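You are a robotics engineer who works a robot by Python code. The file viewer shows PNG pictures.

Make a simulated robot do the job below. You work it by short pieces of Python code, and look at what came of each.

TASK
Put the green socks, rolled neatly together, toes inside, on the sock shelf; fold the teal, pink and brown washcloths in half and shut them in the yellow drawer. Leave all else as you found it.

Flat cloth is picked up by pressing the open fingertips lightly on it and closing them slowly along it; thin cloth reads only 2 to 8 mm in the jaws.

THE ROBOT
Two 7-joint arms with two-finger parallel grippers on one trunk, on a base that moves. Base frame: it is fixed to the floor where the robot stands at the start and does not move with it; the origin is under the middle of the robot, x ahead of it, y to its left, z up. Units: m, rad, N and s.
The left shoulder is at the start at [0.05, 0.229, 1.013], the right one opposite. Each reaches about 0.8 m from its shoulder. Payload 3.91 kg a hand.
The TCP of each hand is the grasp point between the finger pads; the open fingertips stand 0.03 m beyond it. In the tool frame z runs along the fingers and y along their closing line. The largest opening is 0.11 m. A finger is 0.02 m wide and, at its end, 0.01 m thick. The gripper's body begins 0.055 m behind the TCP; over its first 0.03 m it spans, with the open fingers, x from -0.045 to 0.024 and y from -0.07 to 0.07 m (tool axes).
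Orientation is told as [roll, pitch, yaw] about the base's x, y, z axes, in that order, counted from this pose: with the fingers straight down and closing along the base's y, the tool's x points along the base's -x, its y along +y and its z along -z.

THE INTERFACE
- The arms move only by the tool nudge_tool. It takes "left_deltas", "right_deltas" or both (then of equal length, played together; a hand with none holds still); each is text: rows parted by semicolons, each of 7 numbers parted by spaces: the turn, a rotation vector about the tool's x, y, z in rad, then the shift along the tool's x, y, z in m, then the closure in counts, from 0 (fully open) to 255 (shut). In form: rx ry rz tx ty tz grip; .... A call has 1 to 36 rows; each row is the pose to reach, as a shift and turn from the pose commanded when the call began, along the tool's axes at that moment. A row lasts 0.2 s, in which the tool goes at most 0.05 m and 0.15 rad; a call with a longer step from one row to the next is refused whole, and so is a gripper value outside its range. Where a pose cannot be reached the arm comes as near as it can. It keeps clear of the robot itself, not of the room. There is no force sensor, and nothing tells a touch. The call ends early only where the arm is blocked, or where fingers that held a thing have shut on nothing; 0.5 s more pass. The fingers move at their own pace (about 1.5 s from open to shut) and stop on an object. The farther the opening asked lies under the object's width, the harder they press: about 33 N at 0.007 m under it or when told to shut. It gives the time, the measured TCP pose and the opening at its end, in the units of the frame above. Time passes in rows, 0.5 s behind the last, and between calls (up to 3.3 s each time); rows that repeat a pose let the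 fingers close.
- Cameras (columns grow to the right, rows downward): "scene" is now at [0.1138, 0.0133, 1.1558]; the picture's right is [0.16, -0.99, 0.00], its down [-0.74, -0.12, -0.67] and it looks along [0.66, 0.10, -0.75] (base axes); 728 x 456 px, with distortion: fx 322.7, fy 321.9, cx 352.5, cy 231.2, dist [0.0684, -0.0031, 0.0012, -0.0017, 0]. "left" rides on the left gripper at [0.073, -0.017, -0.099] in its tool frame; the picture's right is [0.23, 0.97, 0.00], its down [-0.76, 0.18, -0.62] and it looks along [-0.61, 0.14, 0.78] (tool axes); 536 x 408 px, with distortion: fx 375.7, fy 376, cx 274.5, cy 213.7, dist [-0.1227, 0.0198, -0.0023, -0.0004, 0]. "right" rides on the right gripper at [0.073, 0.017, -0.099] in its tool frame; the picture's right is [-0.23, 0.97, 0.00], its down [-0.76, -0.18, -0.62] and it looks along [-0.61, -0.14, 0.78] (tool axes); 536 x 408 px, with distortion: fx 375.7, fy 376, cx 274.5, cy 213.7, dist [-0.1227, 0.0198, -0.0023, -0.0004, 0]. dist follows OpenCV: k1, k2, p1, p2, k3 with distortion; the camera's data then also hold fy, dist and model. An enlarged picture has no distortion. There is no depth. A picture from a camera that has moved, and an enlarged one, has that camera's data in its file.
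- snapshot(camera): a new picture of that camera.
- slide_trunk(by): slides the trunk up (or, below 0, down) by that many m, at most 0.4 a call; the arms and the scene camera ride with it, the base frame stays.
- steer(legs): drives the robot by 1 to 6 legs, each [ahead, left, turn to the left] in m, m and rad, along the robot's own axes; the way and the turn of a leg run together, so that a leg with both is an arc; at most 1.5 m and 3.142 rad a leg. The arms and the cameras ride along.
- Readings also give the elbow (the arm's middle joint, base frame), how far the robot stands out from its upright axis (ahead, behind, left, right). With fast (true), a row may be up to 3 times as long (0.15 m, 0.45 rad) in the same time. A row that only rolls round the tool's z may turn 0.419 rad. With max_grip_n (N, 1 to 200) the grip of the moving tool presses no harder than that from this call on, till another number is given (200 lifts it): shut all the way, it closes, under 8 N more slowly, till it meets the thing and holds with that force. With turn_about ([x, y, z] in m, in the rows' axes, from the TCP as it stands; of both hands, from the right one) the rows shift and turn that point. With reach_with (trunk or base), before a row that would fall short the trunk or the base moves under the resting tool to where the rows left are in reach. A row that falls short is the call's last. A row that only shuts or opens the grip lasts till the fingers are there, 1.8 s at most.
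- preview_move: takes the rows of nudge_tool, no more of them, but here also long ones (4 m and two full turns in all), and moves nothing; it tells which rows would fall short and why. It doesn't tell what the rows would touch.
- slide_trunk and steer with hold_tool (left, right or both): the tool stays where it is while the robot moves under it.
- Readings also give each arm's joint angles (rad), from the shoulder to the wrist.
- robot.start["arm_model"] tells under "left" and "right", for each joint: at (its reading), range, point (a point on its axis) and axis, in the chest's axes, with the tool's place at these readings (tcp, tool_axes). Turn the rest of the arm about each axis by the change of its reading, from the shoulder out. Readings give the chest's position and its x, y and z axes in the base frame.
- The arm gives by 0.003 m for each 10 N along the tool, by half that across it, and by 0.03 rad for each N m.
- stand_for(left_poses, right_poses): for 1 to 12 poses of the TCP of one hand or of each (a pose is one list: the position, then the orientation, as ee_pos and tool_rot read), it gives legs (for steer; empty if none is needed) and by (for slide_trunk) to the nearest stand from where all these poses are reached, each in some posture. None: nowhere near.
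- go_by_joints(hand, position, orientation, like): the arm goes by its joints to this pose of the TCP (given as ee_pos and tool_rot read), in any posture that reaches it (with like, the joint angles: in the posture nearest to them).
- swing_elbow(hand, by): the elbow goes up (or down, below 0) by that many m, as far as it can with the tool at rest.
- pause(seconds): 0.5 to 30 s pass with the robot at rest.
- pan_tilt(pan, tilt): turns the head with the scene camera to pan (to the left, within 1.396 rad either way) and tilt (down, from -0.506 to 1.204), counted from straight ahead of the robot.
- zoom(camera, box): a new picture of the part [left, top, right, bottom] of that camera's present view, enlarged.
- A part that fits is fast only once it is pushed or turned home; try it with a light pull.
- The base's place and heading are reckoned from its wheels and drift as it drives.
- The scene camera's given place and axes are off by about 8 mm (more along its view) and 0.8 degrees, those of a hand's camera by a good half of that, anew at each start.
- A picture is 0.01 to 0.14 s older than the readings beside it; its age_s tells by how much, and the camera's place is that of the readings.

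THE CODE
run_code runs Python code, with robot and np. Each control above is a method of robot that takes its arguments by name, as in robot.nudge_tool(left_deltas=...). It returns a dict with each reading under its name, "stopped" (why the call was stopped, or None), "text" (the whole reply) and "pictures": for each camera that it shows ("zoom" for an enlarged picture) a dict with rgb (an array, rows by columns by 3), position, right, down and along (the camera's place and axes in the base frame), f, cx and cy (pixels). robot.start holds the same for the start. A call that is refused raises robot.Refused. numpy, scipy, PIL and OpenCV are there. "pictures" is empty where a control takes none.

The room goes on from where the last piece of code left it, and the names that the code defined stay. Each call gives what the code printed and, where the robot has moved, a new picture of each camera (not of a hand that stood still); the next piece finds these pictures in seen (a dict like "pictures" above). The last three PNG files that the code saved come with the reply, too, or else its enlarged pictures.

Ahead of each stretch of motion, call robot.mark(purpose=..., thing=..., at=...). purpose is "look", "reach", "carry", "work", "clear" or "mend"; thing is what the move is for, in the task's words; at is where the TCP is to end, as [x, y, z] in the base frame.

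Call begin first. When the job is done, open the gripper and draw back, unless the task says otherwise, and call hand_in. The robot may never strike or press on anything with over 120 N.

Request:
begin()

```text
The code runs in /workdir/runs/start0.
time_s: 0.0
left_ee_pos: [0.4657, 0.3431, 0.8926]
left_tool_rot: [0.0, 0.002, 0.004]
left_finger_gap: 0.1102
left_joint angles: [1.744, 1.087, -1.58, 1.681, -1.475, 1.707, -2.539]
left_elbow: [0.2099, 0.494, 1.04]
right_ee_pos: [0.3949, -0.1235, 0.9658]
right_tool_rot: [0.002, 0.009, -0.007]
right_finger_gap: 0.1102
right_joint angles: [1.955, 0.653, -1.562, 1.892, -1.192, 1.7, -1.869]
right_elbow: [0.29, -0.4009, 1.11]
trunk travel left (down, up): [-0.233, 0.27]
robot x, y, heading: [0.0035, -0.0028, -0.001]
stands out: [0.51, 0.3, 0.56, 0.46]
chest position: [0.0, -0.0, 1.0127]
chest axes: [[1.0, 0.0, 0.0], [0.0, 1.0, 0.0], [0.0, 0.0, 1.0]]
head pan, tilt: [0.155, 0.841]
at 0 s; pictures: scene, right, left
```

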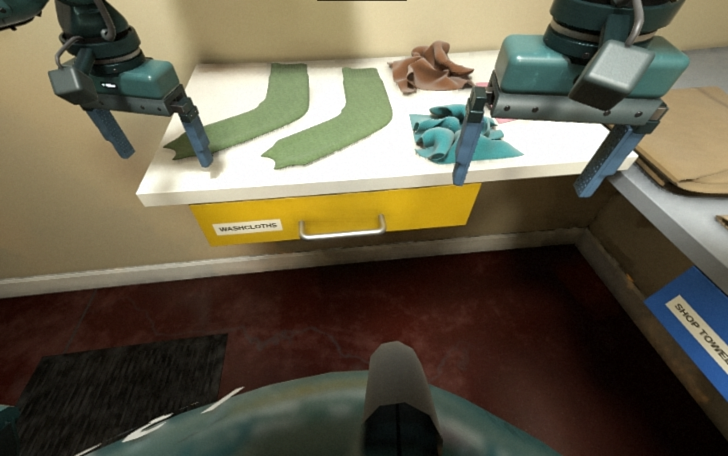

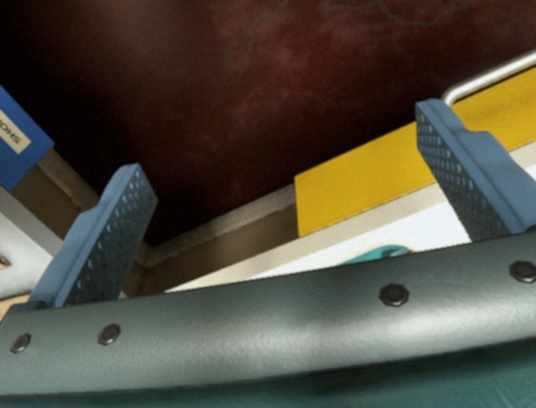

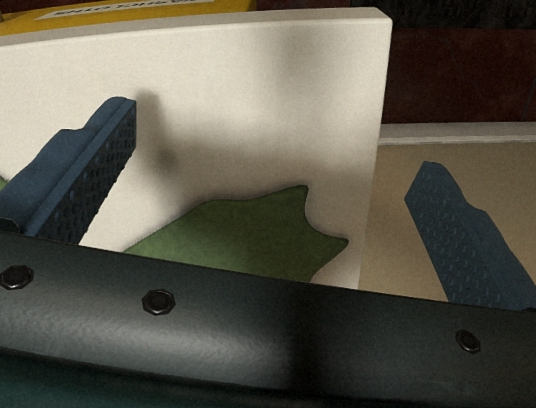

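```python
print(robot.start.keys())
for k,v in robot.start.items():
    if k not in ('pictures','text'): print(k, v)
for c,p in robot.start['pictures'].items():
    print(c, {k:v for k,v in p.items() if k!='rgb'})
print([m for m in dir(robot) if not m.startswith('_')])
r=robot.zoom(camera='scene', box=[130,30,430,220])
r=robot.zoom(camera='scene', box=[370,20,650,200])
```

```text
dict_keys(['stopped', 'text', 'time_s', 'left_ee_pos', 'left_tool_rot', 'left_finger_gap', 'left_joint angles', 'left_elbow', 'right_ee_pos', 'right_tool_rot', 'right_finger_gap', 'right_joint angles', 'right_elbow', 'trunk travel left (down, up)', 'robot x, y, heading', 'stands out', 'chest position', 'chest axes', 'head pan, tilt', 'pictures', 'arm_model'])
stopped None
time_s 0.0
left_ee_pos [0.4657, 0.3431, 0.8926]
left_tool_rot [0.0, 0.002, 0.004]
left_finger_gap 0.1102
left_joint angles [1.744, 1.087, -1.58, 1.681, -1.475, 1.707, -2.539]
left_elbow [0.2099, 0.494, 1.04]
right_ee_pos [0.3949, -0.1235, 0.9658]
right_tool_rot [0.002, 0.009, -0.007]
right_finger_gap 0.1102
right_joint angles [1.955, 0.653, -1.562, 1.892, -1.192, 1.7, -1.869]
right_elbow [0.29, -0.4009, 1.11]
trunk travel left (down, up) [-0.233, 0.27]
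robot x, y, heading [0.0035, -0.0028, -0.001]
stands out [0.51, 0.3, 0.56, 0.46]
chest position [0.0, -0.0, 1.0127]
chest axes [[1.0, 0.0, 0.0], [0.0, 1.0, 0.0], [0.0, 0.0, 1.0]]
head pan, tilt [0.155, 0.841]
arm_model {'left': {'at': [1.74341, 1.08682, -1.57952, 1.67988, -1.47393, 1.70728, -2.53893], 'range': [[-1.15192, 2.96706], [-0.40143, 2.56563], [-2.56563, 2.56563], [0.03491, 2.51327], [-2.86234, 2.86234], [-2.00713, 2.00713], [-3.00197, 3.00197]], 'point': [[0.05, 0.1646, 0.0], [0.05, 0.229, 0.0], [0.0926, 0.3113, 0.0074], [0.2096, 0.4941, 0.0276], [0.2991, 0.457, 0.0424], [0.4661, 0.343, 0.0697], [0.466, 0.3431, 0.0147]], 'axis': [[0.0, -1.0, 0.0], [-0.1718, 0.0, 0.9851], [-0.4583, -0.8852, -0.0799], [0.1641, 0.0041, -0.9864], [-0.8184, 0.5588, -0.1339], [0.564, 0.8258, -0.0007], [0.0023, -0.0007, 1.0]], 'slides': [False, False, False, False, False, False, False], 'tcp': [0.4657, 0.3432, -0.1203], 'tool_axes': [[-1.0, -0.0035, 0.0023], [-0.0035, 1.0, 0.0007], [-0.0023, 0.0007, -1.0]]}, 'right': {'at': [1.95512, 0.65188, -1.56259, 1.89141, -1.19276, 1.70065, -1.86855], 'range': [[-1.15192, 2.96706], [-0.40143, 2.56563], [-2.56563, 2.56563], [0.03491, 2.51327], [-2.86234, 2.86234], [-2.00713, 2.00713], [-3.00197, 3.00197]], 'point': [[0.05, -0.1646, 0.0], [0.05, -0.229, 0.0], [0.1185, -0.2854, 0.0277], [0.2896, -0.4012, 0.0971], [0.3358, -0.3169, 0.1167], [0.3967, -0.124, 0.143], [0.3962, -0.1239, 0.088]], 'axis': [[0.0, -1.0, 0.0], [0.375, 0.0, -0.927], [0.7369, -0.6067, 0.2981], [-0.3796, -0.0066, 0.9251], [0.2986, 0.9456, 0.1292], [-0.9539, 0.2999, 0.0096], [-0.0093, 0.0026, -1.0]], 'slides': [False, False, False, False, False, False, False], 'tcp': [0.3949, -0.1235, -0.047], 'tool_axes': [[-0.9999, 0.0068, 0.0093], [0.0068, 1.0, 0.0025], [-0.0093, 0.0026, -1.0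]]}}
scene {'position': array([0.1138, 0.0133, 1.1558]), 'right': array([ 0.1552, -0.9879,  0.    ]), 'down': array([-0.7368, -0.1158, -0.6661]), 'along': array([ 0.6581,  0.1034, -0.7458]), 'f': 322.7, 'cx': 352.5, 'cy': 231.2, 'fy': 321.9, 'dist': array([ 0.0684, -0.0031,  0.0012, -0.0017,  0.    ]), 'model': 'radial', 'age_s': 0.047}
right {'position': array([ 0.3223, -0.1062,  1.0656]), 'right': array([0.2341, 0.9722, 0.0027]), 'down': array([ 0.7658, -0.1862,  0.6155]), 'along': array([ 0.5989, -0.142 , -0.788 ]), 'f': 375.7, 'cx': 274.5, 'cy': 213.7, 'fy': 376.0, 'dist': array([-0.1227,  0.0198, -0.0023, -0.0004,  0.    ]), 'model': 'radial', 'age_s': 0.033}
left {'position': array([0.393 , 0.3249, 0.9913]), 'right': array([-0.2302,  0.9731,  0.0032]), 'down': array([0.7622, 0.1783, 0.6223]), 'along': array([ 0.6049,  0.1457, -0.7828]), 'f': 375.7, 'cx': 274.5, 'cy': 213.7, 'fy': 376.0, 'dist': array([-0.1227,  0.0198, -0.0023, -0.0004,  0.    ]), 'model': 'radial', 'age_s': 0.026}
['Refused', 'start']
at 0 s; pictures: 002_zoom.png, 003_zoom.png
```

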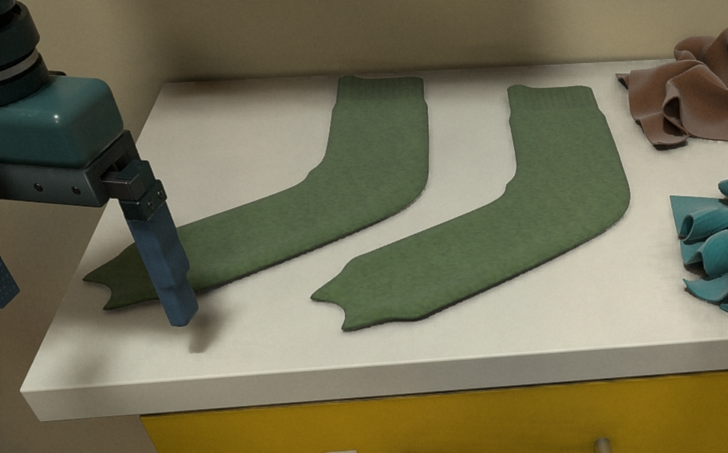

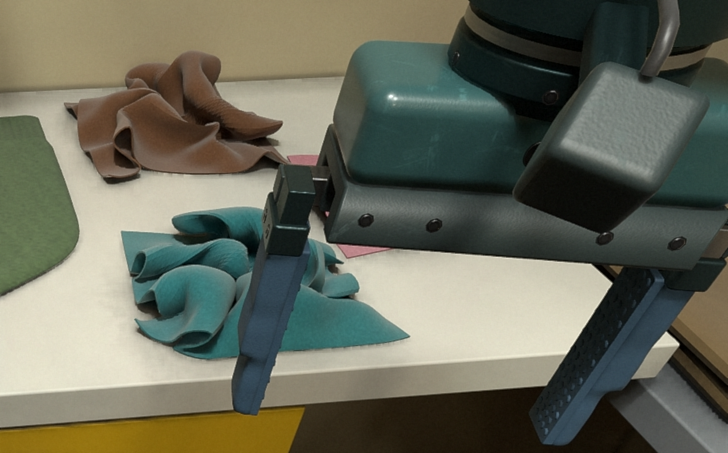

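```python
import numpy as np, cv2
from PIL import Image
from scipy.spatial.transform import Rotation as Rot
S0=robot.start['pictures']
def save(p,name): Image.fromarray(p['rgb'] if isinstance(p,dict) else p).save(name)
def ray(p,u,v):
    fx=p['f']; fy=p.get('fy',fx)
    if 'dist' in p and p['dist'] is not None:
        K=np.array([[fx,0,p['cx']],[0,fy,p['cy']],[0,0,1.]])
        x,y=cv2.undistortPointsIter(np.array([[[u,v]]],float),K,np.array(p['dist'],float),None,None,(3,50,1e-9))[0,0]
    else:
        x=(u-p['cx'])/fx; y=(v-p['cy'])/fy
    d=np.array(p['along'])+x*np.array(p['right'])+y*np.array(p['down'])
    return np.array(p['position'],float), d/np.linalg.norm(d)
def onz(p,u,v,z):
    o,d=ray(p,u,v); return o+d*(z-o[2])/d[2]
def proj(p,P):
    P=np.atleast_2d(np.array(P,float))-np.array(p['position'])
    X=P@np.array(p['right']);Y=P@np.array(p['down']);Z=P@np.array(p['along'])
    x=X/Z;y=Y/Z
    if 'dist' in p and p['dist'] is not None:
        k1,k2,p1,p2,k3=p['dist']; r2=x*x+y*y; f=1+k1*r2+k2*r2**2+k3*r2**3
        x,y=x*f+2*p1*x*y+p2*(r2+2*x*x), y*f+p1*(r2+2*y*y)+2*p2*x*y
    return np.stack([p['f']*x+p['cx'],p.get('fy',p['f'])*y+p['cy']],1)
def tri(obs):
    A=np.zeros((3,3));b=np.zeros(3);rs=[]
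    for p,u,v in obs:
        o,d=ray(p,u,v);M=np.eye(3)-np.outer(d,d);A+=M;b+=M@o;rs.append((o,M))
    X=np.linalg.solve(A,b)
    return X,[float(np.linalg.norm(M@(X-o))) for o,M in rs]
np.set_printoptions(precision=4,suppress=True)
print('table corner', tri([(S0['scene'],137,193),(S0['left'],392,17)]))
print('toe', tri([(S0['scene'],163.5,147),(S0['left'],348,241)]), tri([(S0['scene'],172.5,160),(S0['left'],306,185)]))
robot.mark(purpose='look',thing='sock shelf',at=[0.4657,0.3431,0.8926])
r=robot.pan_tilt(pan=0.1,tilt=0.25)
print(r['text'])
```

```text
table corner (array([0.4108, 0.3694, 0.8444]), [0.004535372159711987, 0.004535372159711876])
toe (array([0.525 , 0.396 , 0.8389]), [0.004331977839181906, 0.004331977839181805]) (array([0.4922, 0.3618, 0.8413]), [0.003930108499317201, 0.00393010849931725])
time_s: 1.4
left_ee_pos: [0.4657, 0.3431, 0.8926]
left_tool_rot: [0.0, 0.002, 0.004]
left_finger_gap: 0.1102
left_joint angles: [1.744, 1.087, -1.58, 1.681, -1.475, 1.707, -2.539]
left_elbow: [0.2099, 0.494, 1.04]
right_ee_pos: [0.3949, -0.1235, 0.9658]
right_tool_rot: [0.002, 0.009, -0.007]
right_finger_gap: 0.1102
right_joint angles: [1.955, 0.653, -1.562, 1.892, -1.192, 1.7, -1.869]
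right_elbow: [0.29, -0.4009, 1.11]
trunk travel left (down, up): [-0.233, 0.27]
robot x, y, heading: [0.0035, -0.0028, -0.001]
stands out: [0.51, 0.3, 0.56, 0.46]
chest position: [0.0, -0.0, 1.0127]
chest axes: [[1.0, 0.0, 0.0], [0.0, 1.0, 0.0], [0.0, 0.0, 1.0]]
head pan, tilt: [0.099, 0.248]
at 1 s; pictures: scene
```

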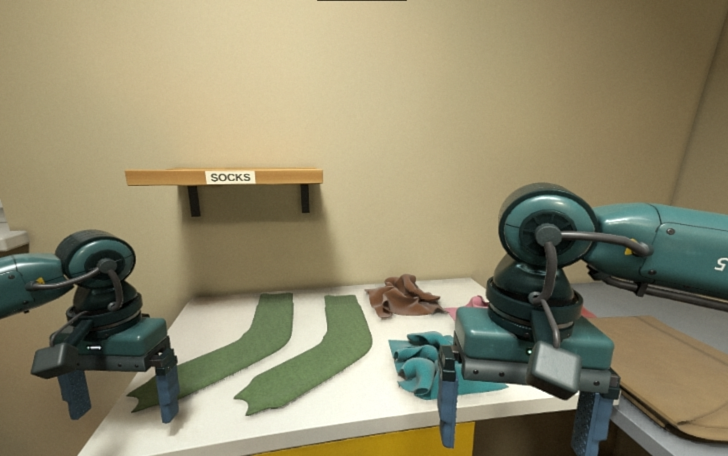

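```python
S1=seen['scene']
print({k:v for k,v in S1.items() if k!='rgb'})
Zs1=robot.zoom(camera='scene', box=[110,140,340,240])['pictures']['zoom']
robot.mark(purpose='look',thing='washcloths and socks',at=[0.4657,0.3431,1.1])
r=robot.slide_trunk(by=0.22)
r=robot.pan_tilt(pan=0.0,tilt=0.75)
print(r['text'])
```

```text
{'position': array([0.1323, 0.0103, 1.2137]), 'right': array([ 0.0988, -0.9951,  0.    ]), 'down': array([-0.2443, -0.0242, -0.9694]), 'along': array([ 0.9647,  0.0957, -0.2455]), 'f': 322.7, 'cx': 352.5, 'cy': 231.2, 'fy': 321.9, 'dist': array([ 0.0684, -0.0031,  0.0012, -0.0017,  0.    ]), 'model': 'radial', 'age_s': 0.042}
time_s: 6.0
left_ee_pos: [0.466, 0.3432, 1.1121]
left_tool_rot: [0.0, 0.002, 0.004]
left_finger_gap: 0.1102
left_joint angles: [1.749, 1.086, -1.585, 1.679, -1.471, 1.705, -2.539]
left_elbow: [0.2099, 0.494, 1.2609]
right_ee_pos: [0.3949, -0.1237, 1.1854]
right_tool_rot: [0.002, 0.009, -0.007]
right_finger_gap: 0.1102
right_joint angles: [1.953, 0.653, -1.56, 1.892, -1.194, 1.702, -1.869]
right_elbow: [0.2901, -0.4011, 1.3288]
trunk travel left (down, up): [-0.453, 0.05]
robot x, y, heading: [0.0035, -0.0028, -0.001]
stands out: [0.51, 0.3, 0.56, 0.46]
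chest position: [-0.0001, 0.0, 1.2325]
chest axes: [[1.0, 0.0, 0.0], [0.0, 1.0, 0.0], [0.0, 0.0, 1.0]]
head pan, tilt: [0.0, 0.749]
at 6 s; pictures: scene, right, left, 006_zoom.png
```

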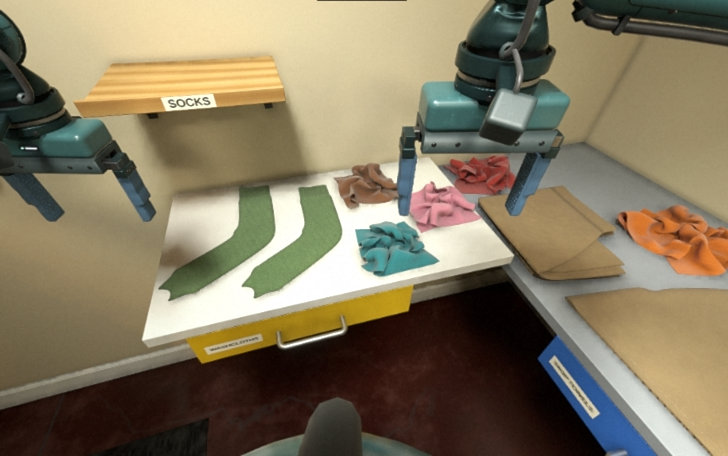

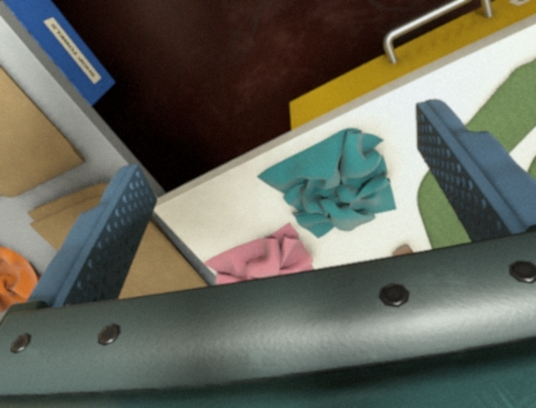

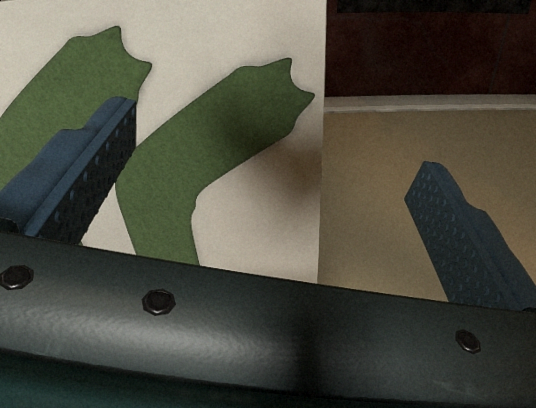

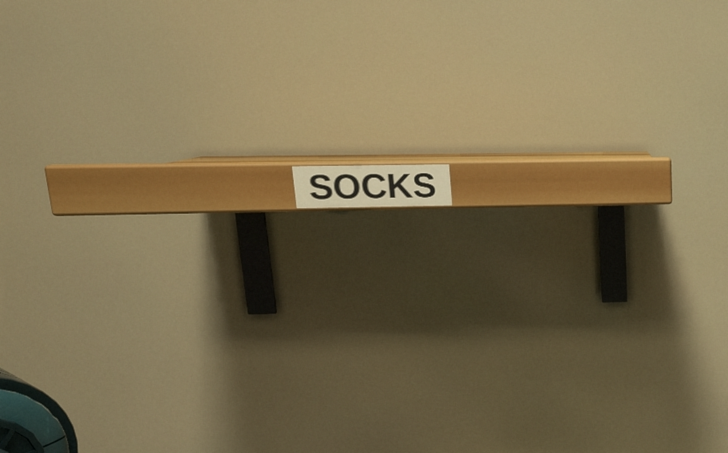

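```python
S2=dict(seen)
print({k:v for k,v in S2['scene'].items() if k!='rgb'})
Z1=robot.zoom(camera='scene', box=[320,140,520,290])['pictures']['zoom']
Z2=robot.zoom(camera='scene', box=[130,170,390,380])['pictures']['zoom']
Z3=robot.zoom(camera='scene', box=[60,30,310,140])['pictures']['zoom']
print({k:v for k,v in Z1.items() if k!='rgb'}, Z1['rgb'].shape)
```

```text
{'position': array([0.1199, 0.0001, 1.3837]), 'right': array([ 0.0004, -1.    ,  0.    ]), 'down': array([-0.6809, -0.0003, -0.7324]), 'along': array([ 0.7324,  0.0003, -0.6809]), 'f': 322.7, 'cx': 352.5, 'cy': 231.2, 'fy': 321.9, 'dist': array([ 0.0684, -0.0031,  0.0012, -0.0017,  0.    ]), 'model': 'radial', 'age_s': 0.044}
{'position': array([0.1199, 0.0001, 1.3837]), 'right': array([ 0.0004, -1.    ,  0.    ]), 'down': array([-0.6809, -0.0003, -0.7324]), 'along': array([ 0.7324,  0.0003, -0.6809]), 'f': 977.5, 'cx': 163.1, 'cy': 275.4, 'age_s': 0.044} (453, 728, 3)
at 6 s; pictures: 010_zoom.png, 011_zoom.png, 012_zoom.png
```

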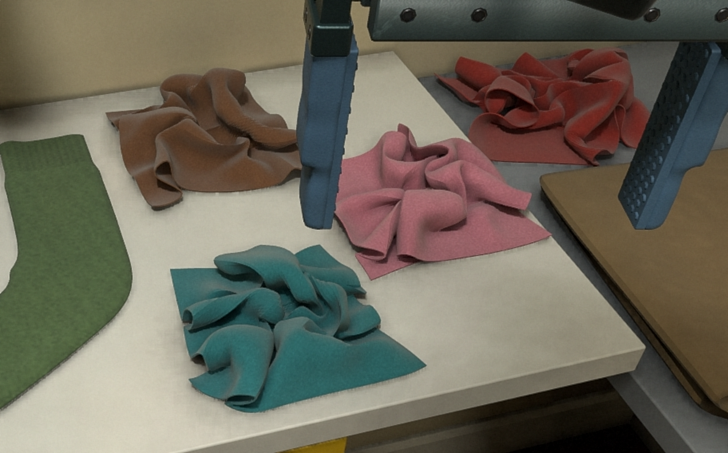

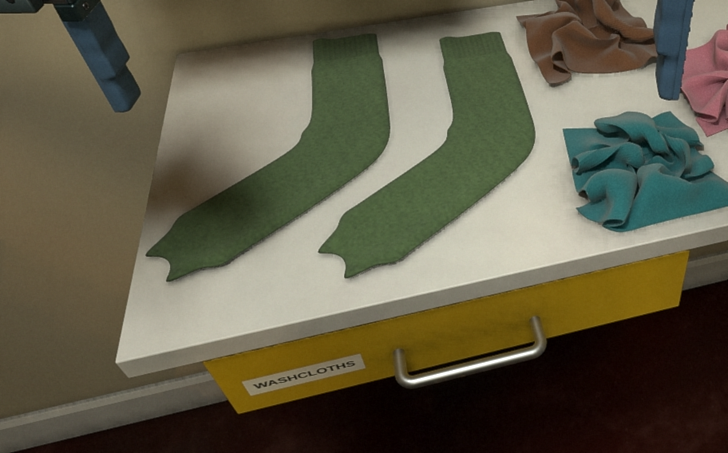

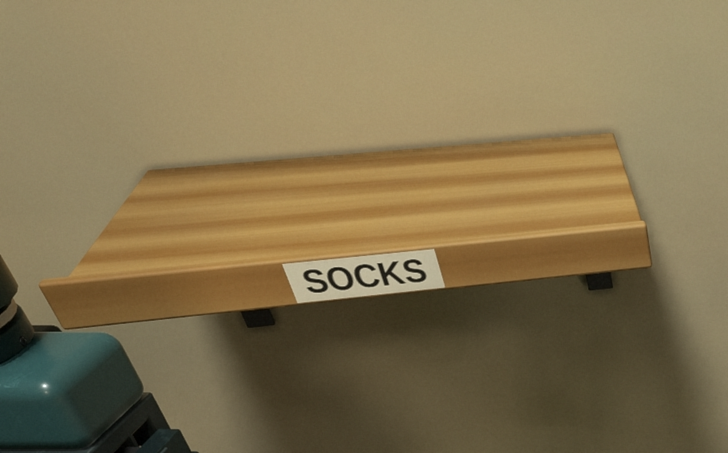

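```python
print('table FL', tri([(S0['scene'],137,193),(Z2,116,362)]), tri([(S0['left'],392,17),(Z2,116,362)]))
print('toe A', tri([(S0['left'],348,241),(S2['left'],315,94)]), tri([(S0['left'],348,241),(Z2,146,256)]), tri([(S2['left'],315,94),(Z2,146,256)]))
print('toe B', tri([(S0['left'],306,185),(S2['left'],290,58)]), tri([(S2['left'],290,58),(Z2,168,281)]))
print('teal corner', tri([(S2['right'],258,176),(Z1,426,366)]), tri([(S0['scene'],523,154.5),(Z1,426,366)]))
print('teal corner2', tri([(S2['right'],395,209),(Z1,170,269)]))
print('table FR', tri([(S2['right'],158,198),(Z1,645,347)]))
print('shelf FL top', tri([(Zs1,45,165),(Z3,39,282)]), 'FR', tri([(Zs1,672,158),(Z3,645,221)]))
print('shelf FL bot', tri([(Zs1,52,215),(Z3,63,329)]), 'FR', tri([(Zs1,672,203),(Z3,651,266)]))
print('shelf BL', tri([(Zs1,198,157),(Z3,149,170)]), 'BR', tri([(Zs1,650,154),(Z3,613,133)]))
print('handle L', tri([(S0['scene'],302,236),(Z2,406,383)]), 'R', tri([(S0['scene'],383,231),(Z2,540,349)]))
print('drawer BL', tri([(S0['scene'],209,246),(Z2,237,414)]), 'BR', tri([(S0['scene'],466,225),(Z2,680,305)]))
for z in (0.835,0.84,0.845):
    print(z,[onz(*a,z) for a in [(Z2,116,362),(Z2,176,54),(Z1,645,347),(Z1,396,52)]])
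def ortho(p,z,x0=0.38,x1=0.95,y0=-0.45,y1=0.47,res=0.001,grid=True):
    xs=np.arange(x1,x0,-res);ys=np.arange(y1,y0,-res)
    X,Y=np.meshgrid(xs,ys,indexing='ij')
    uv=proj(p,np.stack([X.ravel(),Y.ravel(),np.full(X.size,z)],1)).reshape(*X.shape,2).astype(np.float32)
    im=cv2.remap(p['rgb'],uv[...,0],uv[...,1],cv2.INTER_CUBIC).copy()
    if grid:
        ov=im.copy()
        for x in np.arange(np.ceil(x0/0.05)*0.05,x1,0.05):
            i=int(round((x1-x)/res));cv2.line(ov,(0,i),(im.shape[1],i),(0,0,255),1);cv2.putText(im,'%.2f'%x,(0,i-2),0,0.4,(0,0,255),1);cv2.putText(ov,'%.2f'%x,(0,i-2),0,0.4,(0,0,255),1)
        for y in np.arange(np.ceil(y0/0.05)*0.05,y1,0.05):
            j=int(round((y1-y)/res));cv2.line(ov,(j,0),(j,im.shape[0]),(0,0,255),1);cv2.putText(im,'%.2f'%y,(j+2,10),0,0.35,(0,0,255),1);cv2.putText(ov,'%.2f'%y,(j+2,10),0,0.35,(0,0,255),1)
        im=cv2.addWeighted(im,0.7,ov,0.3,0)
    return im
save(ortho(S2['scene'],0.84),'o1.png')
```

```text
table FL (array([0.425 , 0.3773, 0.833 ]), [0.0012997064739863511, 0.0012997064739863915]) (array([0.4095, 0.3642, 0.8578]), [0.00525189623171022, 0.005251896231710202])
toe A (array([0.5204, 0.3982, 0.8384]), [0.0006927020118082224, 0.0006927020118081467]) (array([0.5529, 0.4151, 0.8062]), [0.004152423836010413, 0.004152423836010444]) (array([0.5233, 0.3938, 0.8443]), [0.006447446099323478, 0.00644744609932359])
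toe B (array([0.4915, 0.3649, 0.8362]), [9.901763802799943e-05, 9.90176380279693e-05]) (array([0.4939, 0.3602, 0.8461]), [0.0062377463420327395, 0.006237746342032703])
teal corner (array([ 0.5675, -0.1828,  0.881 ]), [0.0030670194878566, 0.003067019487856518]) (array([ 0.6134, -0.1971,  0.8321]), [0.0008376121323383025, 0.0008376121323381674])
teal corner2 (array([ 0.6834, -0.0083,  0.8607]), [0.0054178492211386375, 0.00541784922113862])
table FR (array([ 0.528 , -0.292 ,  0.9449]), [0.002078587921141826, 0.002078587921141805])
shelf FL top (array([0.6289, 0.4197, 1.1791]), [0.00020123638285138415, 0.00020123638285132395]) FR (array([0.7175, 0.1219, 1.179 ]), [0.0001426983095557488, 0.0001426983095557654])
shelf FL bot (array([0.6279, 0.4199, 1.1545]), [2.133562593320584e-05, 2.1335625933115074e-05]) FR (array([0.7129, 0.1213, 1.155 ]), [9.087571896799105e-05, 9.087571896787037e-05])
shelf BL (array([0.8382, 0.4766, 1.1707]), [0.0008156546437972452, 0.0008156546437972637]) BR (array([0.9297, 0.1794, 1.1694]), [0.0005894475628574602, 0.0005894475628574702])
handle L (array([0.4497, 0.1482, 0.7494]), [0.0028754086131051455, 0.002875408613105105]) R (array([0.4971, 0.0186, 0.7314]), [0.0004426467601219235, 0.00044264676012191804])
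drawer BL (array([0.44  , 0.3206, 0.7037]), [0.0025751104878667737, 0.0025751104878666987]) BR (array([ 0.5801, -0.1409,  0.6852]), [0.00038459990943201305, 0.000384599909432199])
0.835 [array([0.4248, 0.375 , 0.835 ]), array([0.8618, 0.4979, 0.835 ]), array([ 0.6299, -0.368 ,  0.835 ]), array([ 1.0689, -0.2541,  0.835 ])]
0.84 [array([0.422 , 0.3716, 0.84  ]), array([0.855 , 0.4933, 0.84  ]), array([ 0.6252, -0.3646,  0.84  ]), array([ 1.0602, -0.2518,  0.84  ])]
0.845 [array([0.4193, 0.3682, 0.845 ]), array([0.8482, 0.4888, 0.845 ]), array([ 0.6206, -0.3612,  0.845 ]), array([ 1.0516, -0.2495,  0.845 ])]
at 6 s; pictures: o1.png
```

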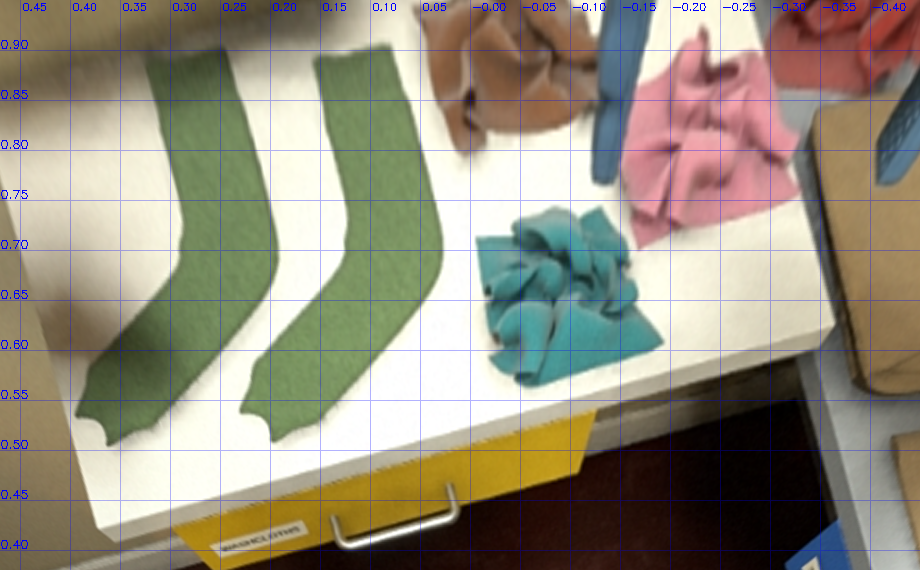

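```python
R0=np.diag([-1.,1,-1])
def rpy2R(rpy): return Rot.from_euler('xyz',rpy).as_matrix()@R0
def R2rpy(R): return Rot.from_matrix(R@R0.T).as_euler('xyz')
print(rpy2R([0.002,0.009,-0.007]).T)
last=r
def tips(st,h):
    p=np.array(st[h+'_ee_pos']);R=rpy2R(st[h+'_tool_rot']);g=st[h+'_finger_gap']/2
    out=[]
    for s in (-1,1):
        out.append([p+R@np.array([x,s*(g+t),0.03]) for x,t in ((-0.01,0),(0.01,0),(0.01,0.01),(-0.01,0.01))])
    return np.array(out)
def overlay(p,polys,col=(255,0,0),closed=True):
    im=p['rgb'].copy()
    for P in polys:
        uv=proj(p,P); cv2.polylines(im,[np.round(uv*16).astype(np.int32)],closed,col,1,cv2.LINE_AA,4)
    return im
ZA=robot.zoom(camera='scene', box=[380,140,560,250])['pictures']['zoom']
ZB=robot.zoom(camera='scene', box=[10,140,190,250])['pictures']['zoom']
ZC=robot.zoom(camera='left', box=[60,10,340,220])['pictures']['zoom']
save(overlay(ZA,tips(last,'right')),'a.png');save(overlay(ZB,tips(last,'left')),'b.png');save(overlay(ZC,tips(last,'left')),'c.png')
```

```text
[[-0.9999  0.007   0.009 ]
 [ 0.007   1.      0.002 ]
 [-0.009   0.0021 -1.    ]]
at 6 s; pictures: a.png, b.png, c.png
```

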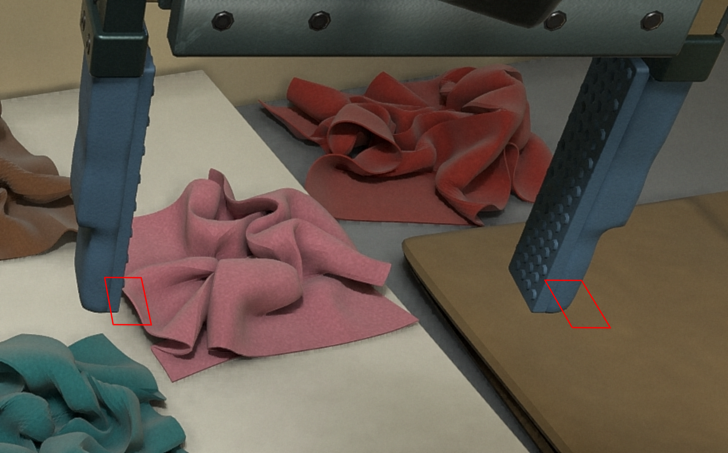

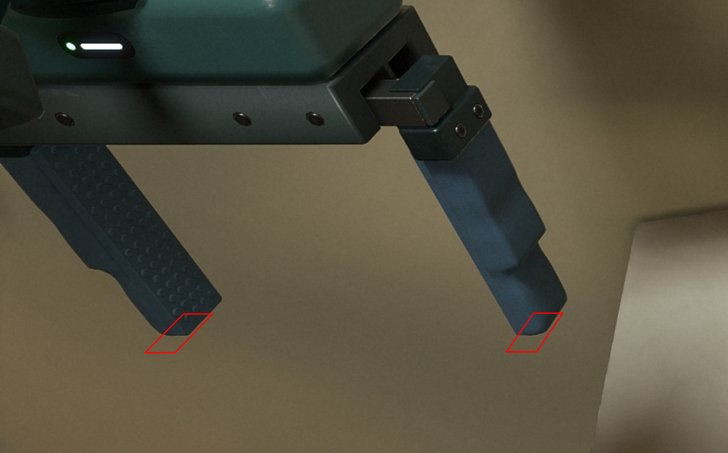

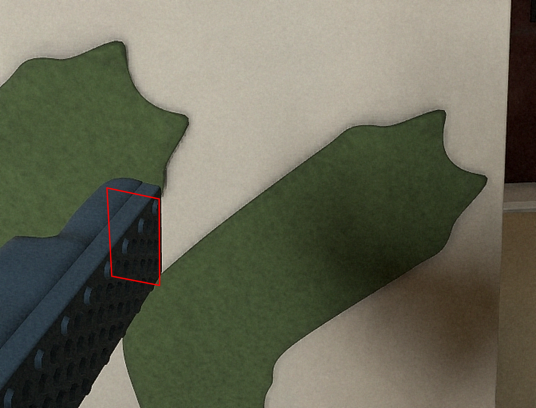

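```python
robot.mark(purpose='look',thing='room left of the table',at=[0.466,0.343,1.112])
r=robot.pan_tilt(pan=0.75,tilt=0.65)
S3=r['pictures'].get('scene') if r['pictures'] else None
print(r['pictures'].keys())
```

```text
dict_keys([])
at 8 s; pictures: scene
```

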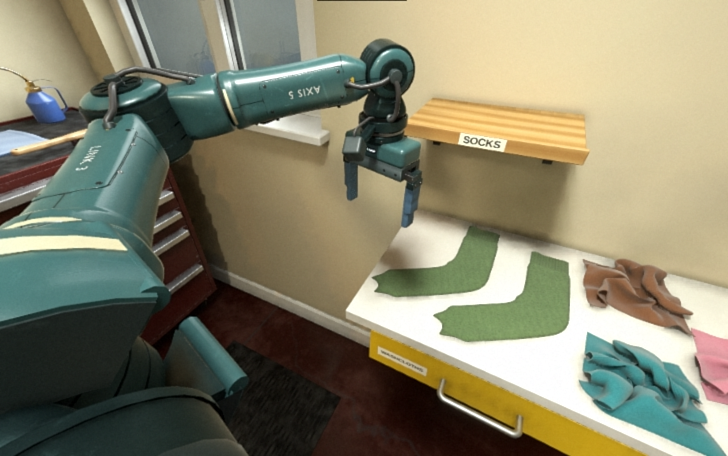

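```python
from scipy.optimize import least_squares
S3=seen['scene']
Z4=robot.zoom(camera='scene', box=[335,200,605,370])['pictures']['zoom']
Z5=robot.zoom(camera='scene', box=[320,120,480,240])['pictures']['zoom']
Z6=robot.zoom(camera='right', box=[230,90,430,250])['pictures']['zoom']
save(Z4,'a.png');save(overlay(Z5,tips(last,'left')),'b.png');save(Z6,'c.png')
AM=robot.start['arm_model']
def fk(h,q,full=False):
    m=AM[h];R=np.eye(3);t=np.zeros(3);pts=[]
    for i in range(7):
        a=np.array(m['axis'][i]);a=a/np.linalg.norm(a);p=np.array(m['point'][i])
        pts.append(R@p+t)
        Ri=Rot.from_rotvec(a*(q[i]-m['at'][i])).as_matrix()
        t=R@(p-Ri@p)+t;R=R@Ri
    P=R@np.array(m['tcp'])+t;Rt=R@np.array(m['tool_axes']).T
    return (P,Rt,np.array(pts)) if full else (P,Rt)
print(fk('right',last['right_joint angles']))
```

```text
(array([ 0.3949, -0.1238, -0.047 ]), array([[-0.9999,  0.0062, -0.0091],
       [ 0.0062,  1.    ,  0.003 ],
       [ 0.0091,  0.003 , -1.    ]]))
at 8 s; pictures: a.png, b.png, c.png
```

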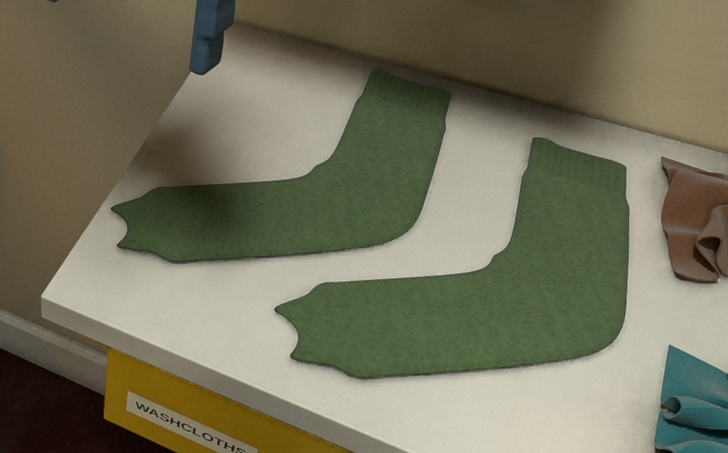

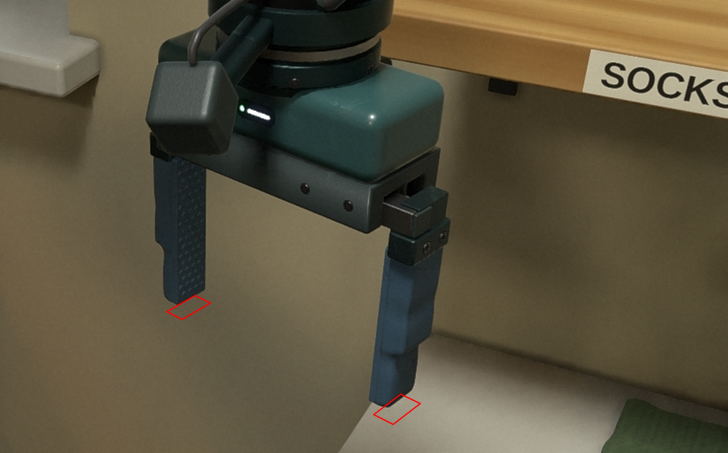

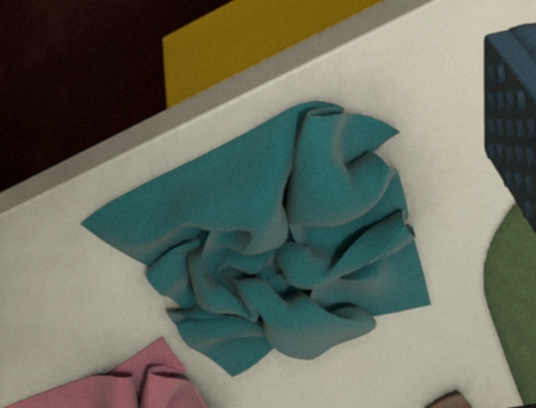

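```python
CAL={'scene':np.zeros(6),'left':np.zeros(6),'right':np.zeros(6)}
def cor(p,cam,c=None):
    c=CAL[cam] if c is None else c
    A=np.array([p['right'],p['down'],p['along']]).T
    A2=A@Rot.from_rotvec(c[3:]).as_matrix()
    q=dict(p);q['position']=np.array(p['position'])+A@c[:3];q['right'],q['down'],q['along']=A2.T
    return q
def fp(st,h,x,s):
    return np.array(st[h+'_ee_pos'])+rpy2R(st[h+'_tool_rot'])@np.array([x,s*st[h+'_finger_gap']/2,0.03])
sc,L,Rr='scene','left','right'
PTS={
'tA':[(L,S0[L],348,241),(L,ZC,487,179),(sc,Z2,146,256),(sc,Z4,110,208)],
'tB':[(L,S0[L],306,185),(L,ZC,443,111),(sc,Z2,168,281),(sc,Z4,117,246)],
'tC':[(L,ZC,188,120),(sc,Z2,317,252),(sc,Z4,275,309)],
'tD':[(L,ZC,123,42),(sc,Z2,346,278),(sc,Z4,290,358)],
'FL':[(sc,S0[sc],137,193),(L,S0[L],392,17),(sc,Z2,116,362),(sc,Z4,41,296)],
'teal1':[(Rr,Z6,81,223),(sc,Z1,426,366),(sc,S0[sc],523,154.5)],
'teal2':[(Rr,Z6,430,304),(sc,Z1,170,269),(sc,Z2,562,129),(sc,Z4,669,345)],
'teal3':[(Rr,Z6,233,376),(sc,Z1,319,245)],
'teal4':[(Rr,Z6,399,131),(sc,Z1,189,379)],
'pink1':[(Rr,Z6,161,337),(sc,Z1,372,279),(sc,ZA,172,382)],
'dBR':[(Rr,Z6,163,37),(sc,Z2,680,305),(Rr,S0[Rr],295,176),(sc,S0[sc],466,225)],
'dBL':[(sc,S0[sc],209,246),(sc,Z2,237,414),(sc,Z4,105,418)],
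}
FLAT={'tA':0.003,'tB':0.003,'tC':0.003,'tD':0.003,'FL':0,'teal1':0.002,'teal2':0.002,'teal3':0.002,'pink1':0.002}
KN=[(sc,ZA,509,266,fp(last,Rr,-.01,-1),.0025),(sc,ZA,531,312,fp(last,Rr,.01,-1),.0025),(sc,ZA,117,311,fp(last,Rr,.01,1),.0025),
(sc,ZB,222,298,fp(last,L,-.01,1),.0025),(sc,ZB,188,335,fp(last,L,.01,1),.0025),(sc,ZB,519,334,fp(last,L,.01,-1),.0025),
(sc,Z5,205,289,fp(last,L,-.01,1),.0025),(sc,Z5,177,304,fp(last,L,.01,1),.0025),(sc,Z5,369,399,fp(last,L,.01,-1),.0025),
(L,ZC,160,184,fp(last,L,.01,-1),.0008),(L,S2[L],423,162,fp(last,L,.01,1),.0008),(L,S2[L],404,200,fp(last,L,-.01,1),.0008),
(Rr,S2[Rr],139,163,fp(last,Rr,.01,-1),.0008),(Rr,S2[Rr],157,200,fp(last,Rr,-.01,-1),.0008),(Rr,S2[Rr],415,102,fp(last,Rr,.01,1),.0008),(Rr,S2[Rr],417,143,fp(last,Rr,-.01,1),.0008)]
names=list(PTS)
X0=np.array([tri([o[1:] for o in PTS[n]])[0] for n in names])
def perp(q,u,v,X):
    o,d=ray(q,u,v);e=X-o;return e-d*(e@d)
def resid(x):
    C={sc:x[:6],L:x[6:12],Rr:x[12:18]};zt=x[18];X=x[19:].reshape(-1,3);o=[]
    o+=list(C[sc]/np.array([.005,.005,.010,.009,.009,.009]))+list(C[L]/np.array([.003,.003,.005,.005,.005,.005]))+list(C[Rr]/np.array([.003,.003,.005,.005,.005,.005]))
    for n,Xi in zip(names,X):
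        for cam,p,u,v in PTS[n]: o+=list(perp(cor(p,cam,C[cam]),u,v,Xi)/0.0015)
        if n in FLAT:o.append((Xi[2]-zt-FLAT[n])/0.0015)
    for cam,p,u,v,P,s in KN:o+=list(perp(cor(p,cam,C[cam]),u,v,P)/s)
    return np.array(o)
sol=least_squares(resid,np.r_[np.zeros(18),0.835,X0.ravel()])
CAL={sc:sol.x[:6],L:sol.x[6:12],Rr:sol.x[12:18]};print(CAL,sol.x[18],sol.cost,np.sqrt(np.diag(np.linalg.inv(sol.jac.T@sol.jac)))[:19])
for n,Xi in zip(names,sol.x[19:].reshape(-1,3)):print(n,Xi,[round(1000*np.linalg.norm(perp(cor(p,cam),u,v,Xi)),1) for cam,p,u,v in PTS[n]])
print([round(1000*np.linalg.norm(perp(cor(p,cam),u,v,P)),1) for cam,p,u,v,P,s in KN])
ZT=sol.x[18]
cs=[onz(cor(a[0],sc),*a[1:],ZT) for a in [(Z2,116,362),(Z2,176,54),(Z1,645,347),(Z1,396,52)]];print(cs)
print(np.degrees(np.arctan2(*(cs[1]-cs[0])[1::-1])),np.degrees(np.arctan2(*(cs[2]-cs[0])[1::-1])),np.degrees(np.arctan2(*(cs[3]-cs[2])[1::-1])))
```

```text
{'scene': array([ 0.0065,  0.0021, -0.007 , -0.0081, -0.0065,  0.0009]), 'left': array([-0.0017,  0.0016,  0.0045,  0.0022, -0.0044, -0.0006]), 'right': array([-0.0005,  0.0018,  0.0002, -0.0044, -0.0017,  0.0021])} 0.8333441201205437 17.662848228260035 [0.002  0.0017 0.0013 0.0029 0.0031 0.0015 0.0008 0.0008 0.0012 0.0039
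 0.0039 0.0037 0.0007 0.0007 0.0011 0.0029 0.0028 0.0036 0.002 ]
tA [0.5244 0.3959 0.8363] [np.float64(0.3), np.float64(0.2), np.float64(0.4), np.float64(0.3)]
tB [0.4946 0.3626 0.8363] [np.float64(0.7), np.float64(0.1), np.float64(0.4), np.float64(0.2)]
tC [0.5298 0.2307 0.836 ] [np.float64(0.7), np.float64(1.1), np.float64(1.2)]
tD [0.4993 0.1974 0.8357] [np.float64(0.9), np.float64(0.6), np.float64(0.5)]
FL [0.414  0.3743 0.8343] [np.float64(1.5), np.float64(1.3), np.float64(0.5), np.float64(0.2)]
teal1 [ 0.5981 -0.1977  0.8355] [np.float64(0.7), np.float64(0.1), np.float64(0.7)]
teal2 [ 0.7046 -0.0064  0.8353] [np.float64(0.3), np.float64(0.3), np.float64(0.4), np.float64(0.4)]
teal3 [ 0.7346 -0.1332  0.8353] [np.float64(0.1), np.float64(0.1)]
teal4 [ 0.5754 -0.0203  0.8473] [np.float64(0.0), np.float64(0.0)]
pink1 [ 0.6917 -0.1713  0.8353] [np.float64(0.7), np.float64(0.7), np.float64(0.8)]
dBR [ 0.5536 -0.1376  0.7043] [np.float64(1.7), np.float64(1.4), np.float64(0.5), np.float64(1.3)]
dBL [0.426  0.3143 0.7109] [np.float64(1.4), np.float64(0.3), np.float64(1.6)]
[np.float64(2.8), np.float64(3.4), np.float64(3.7), np.float64(0.9), np.float64(0.6), np.float64(2.0), np.float64(0.5), np.float64(1.0), np.float64(2.3), np.float64(0.4), np.float64(0.6), np.float64(0.5), np.float64(1.1), np.float64(0.5), np.float64(0.6), np.float64(1.8)]
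[array([0.4146, 0.3756, 0.8333]), array([0.8507, 0.4986, 0.8333]), array([ 0.6194, -0.3688,  0.8333]), array([ 1.052 , -0.2521,  0.8333])]
15.75461900598031 -74.62189918079694 15.103174972253615
at 8 s; pictures: none, as the robot has not moved
```

```python
TH=np.radians(15.4);TO=np.array([0.414,0.375,0.])
def Rz(a):return Rot.from_euler('z',a).as_matrix()
# table frame T: a = into the table, b = to the LEFT (so table spans b in [-0.772,0]); z = base z
def T2B(p):return TO+Rz(TH)@np.array(p,float)
def B2T(p):return Rz(-TH)@(np.array(p,float)-TO)
def orthoT(p,z,a0=-0.05,a1=0.5,b0=-0.8,b1=0.05,res=0.001,step=0.05,grid=True):
    xs=np.arange(a1,a0,-res);ys=np.arange(b1,b0,-res)
    X,Y=np.meshgrid(xs,ys,indexing='ij')
    P=np.stack([X.ravel(),Y.ravel(),np.full(X.size,z)],1)@Rz(TH).T+TO
    uv=proj(p,P)
    D=P-p['position'];bad=(D@p['along'])<0.55*np.linalg.norm(D,axis=1)
    uv[bad]=-10
    uv=uv.reshape(*X.shape,2).astype(np.float32)
    im=cv2.remap(p['rgb'],uv[...,0],uv[...,1],cv2.INTER_CUBIC).copy()
    if grid:
        ov=im.copy();tx=[]
        for x in np.arange(np.ceil(a0/step)*step,a1,step):
            i=int(round((a1-x)/res));cv2.line(ov,(0,i),(im.shape[1],i),(0,0,255),1);tx.append(('%.2f'%x,(0,i-2)))
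        for y in np.arange(np.ceil(b0/step)*step,b1,step):
            j=int(round((b1-y)/res));cv2.line(ov,(j,0),(j,im.shape[0]),(0,0,255),1);tx.append(('%.2f'%y,(j+2,10)))
        im=cv2.addWeighted(im,0.75,ov,0.25,0)
        for t,o in tx:cv2.putText(im,t,o,0,0.35,(255,255,0),1,cv2.LINE_AA)
    return im
save(orthoT(cor(S3,sc),ZT+0.003),'a.png')
for n,o in {'shFLtop':[(Zs1,45,165),(Z3,39,282)],'shFRtop':[(Zs1,672,158),(Z3,645,221)],'shFLbot':[(Zs1,52,215),(Z3,63,329)],'shFRbot':[(Zs1,672,203),(Z3,651,266)],'shBL':[(Zs1,198,157),(Z3,149,170)],'shBR':[(Zs1,650,154),(Z3,613,133)],'brkL':[(Zs1,249,313),(Z3,247,327)],'brkR':[(Zs1,627,301),(Z3,613,289)],'hL':[(S0['scene'],302,236),(Z2,406,383)],'hR':[(S0['scene'],383,231),(Z2,540,349)]}.items():
    print(n,B2T(tri([(cor(p,sc),u,v) for p,u,v in o])[0]))
for n,Xi in zip(names,sol.x[19:].reshape(-1,3)):print(n,B2T(Xi))
print([B2T(c) for c in cs])
```

```text
shFLtop [ 0.2267 -0.0068  1.1742]
shFRtop [ 0.2303 -0.3265  1.1732]
shFLbot [ 0.2258 -0.0061  1.1488]
shFRbot [ 0.2252 -0.3257  1.1486]
shBL [ 0.451  -0.006   1.1638]
shBR [ 0.4565 -0.3263  1.1615]
brkL [ 0.4462 -0.0266  1.0501]
brkR [ 0.4389 -0.305   1.0509]
hL [-0.0419 -0.2291  0.7576]
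hR [-0.0328 -0.364   0.7422]
tA [ 0.112  -0.0092  0.8363]
tB [ 0.0745 -0.0334  0.8363]
tC [ 0.0733 -0.1698  0.836 ]
tD [ 0.035  -0.1938  0.8357]
FL [-0.0002 -0.0007  0.8343]
teal1 [ 0.0254 -0.601   0.8355]
teal2 [ 0.1789 -0.4449  0.8353]
teal3 [ 0.1741 -0.5751  0.8353]
teal4 [ 0.0506 -0.424   0.8473]
pink1 [ 0.1227 -0.6004  0.8353]
dBR [-0.0015 -0.5312  0.7043]
dBL [-0.0046 -0.0617  0.7109]
[array([0.0008, 0.0004, 0.8333]), array([0.4538, 0.0032, 0.8333]), array([ 0.0005, -0.7717,  0.8333]), array([ 0.4486, -0.774 ,  0.8333])]
at 8 s; pictures: a.png
```

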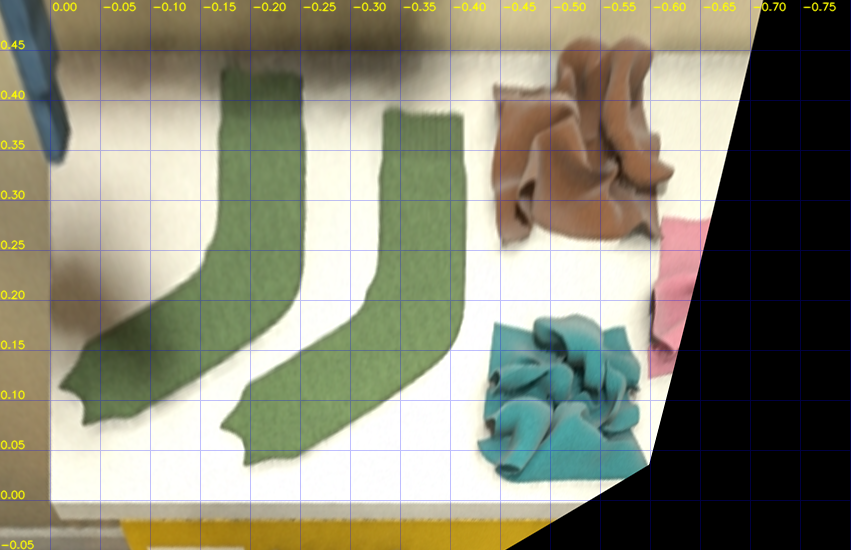

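```python
ST=r
def goto_base(a,b,hd=0.0):
    x,y,th=ST['robot x, y, heading'];P=T2B([a,b,0]);d=Rz(-th)@np.array([P[0]-x,P[1]-y,0]);dth=TH+hd-th
    # constant body twist: arc
    if abs(dth)>1e-4:
        V=np.array([[np.sin(dth),-(1-np.cos(dth))],[1-np.cos(dth),np.sin(dth)]])/dth
        v=np.linalg.solve(V,d[:2])
    else: v=d[:2]
    return [[float(v[0]),float(v[1]),float(dth)]],d
legs,d=goto_base(-0.30,-0.19);print(legs,d)
robot.mark(purpose='reach',thing='green socks',at=list(map(float,T2B([0.095,-0.31,1.045]))))
r=robot.pan_tilt(pan=0.0,tilt=0.72)
r=robot.steer(legs=legs);print(r['stopped'])
r=robot.slide_trunk(by=-0.14);ST=r
print(r['text']);print(B2T(list(r['robot x, y, heading'][:2])+[0]))
```

```text
[[0.18609936746941713, 0.09127879672075329, 0.26978070480712674]] [0.1716 0.1151 0.    ]
None
time_s: 13.3
left_ee_pos: [0.5335, 0.5683, 0.9733]
left_tool_rot: [0.0, 0.002, 0.269]
left_finger_gap: 0.1102
left_joint angles: [1.759, 1.086, -1.595, 1.677, -1.466, 1.705, -2.541]
left_elbow: [0.2459, 0.646, 1.1219]
right_ee_pos: [0.5876, 0.0989, 1.0465]
right_tool_rot: [0.002, 0.008, 0.26]
right_finger_gap: 0.1102
right_joint angles: [1.958, 0.651, -1.56, 1.888, -1.19, 1.703, -1.869]
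right_elbow: [0.558, -0.196, 1.189]
trunk travel left (down, up): [-0.312, 0.191]
robot x, y, heading: [0.1728, 0.1148, 0.267]
stands out: [0.51, 0.3, 0.56, 0.46]
chest position: [0.1738, 0.1147, 1.0917]
chest axes: [[0.9649, 0.2625, 0.0001], [-0.2625, 0.9649, 0.0], [-0.0001, 0.0, 1.0]]
head pan, tilt: [0.002, 0.719]
[-0.3016 -0.1868  0.    ]
at 13 s; pictures: scene, right, left
```

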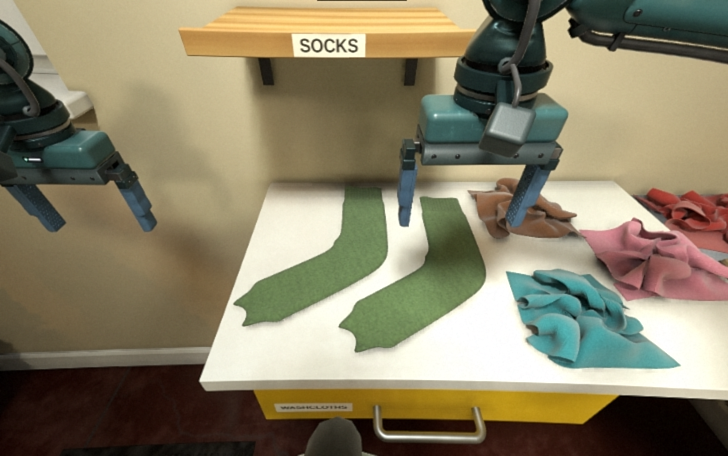

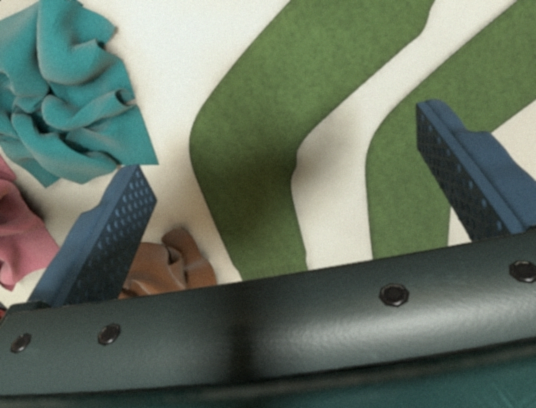

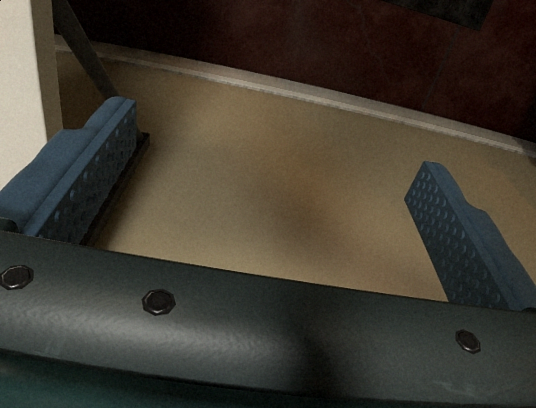

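```python
def zoom(cam,box): return cor(robot.zoom(camera=cam,box=[int(b) for b in box])['pictures']['zoom'],cam)
def snap(cam): return cor(robot.snapshot(camera=cam)['pictures'][cam],cam)
A1=zoom('scene',[190,170,520,400])
A2=zoom('scene',[225,260,405,370])
save(A2,'a.png')
save(orthoT(A1,ZT+0.003,a0=-0.03,a1=0.47,b0=-0.46,b1=0.04,res=0.0007),'b.png')
save(orthoT(cor(seen['right'],'right'),ZT+0.003,a0=-0.03,a1=0.47,b0=-0.56,b1=-0.06,res=0.0007),'c.png')
```

```text
at 13 s; pictures: a.png, b.png, c.png
```

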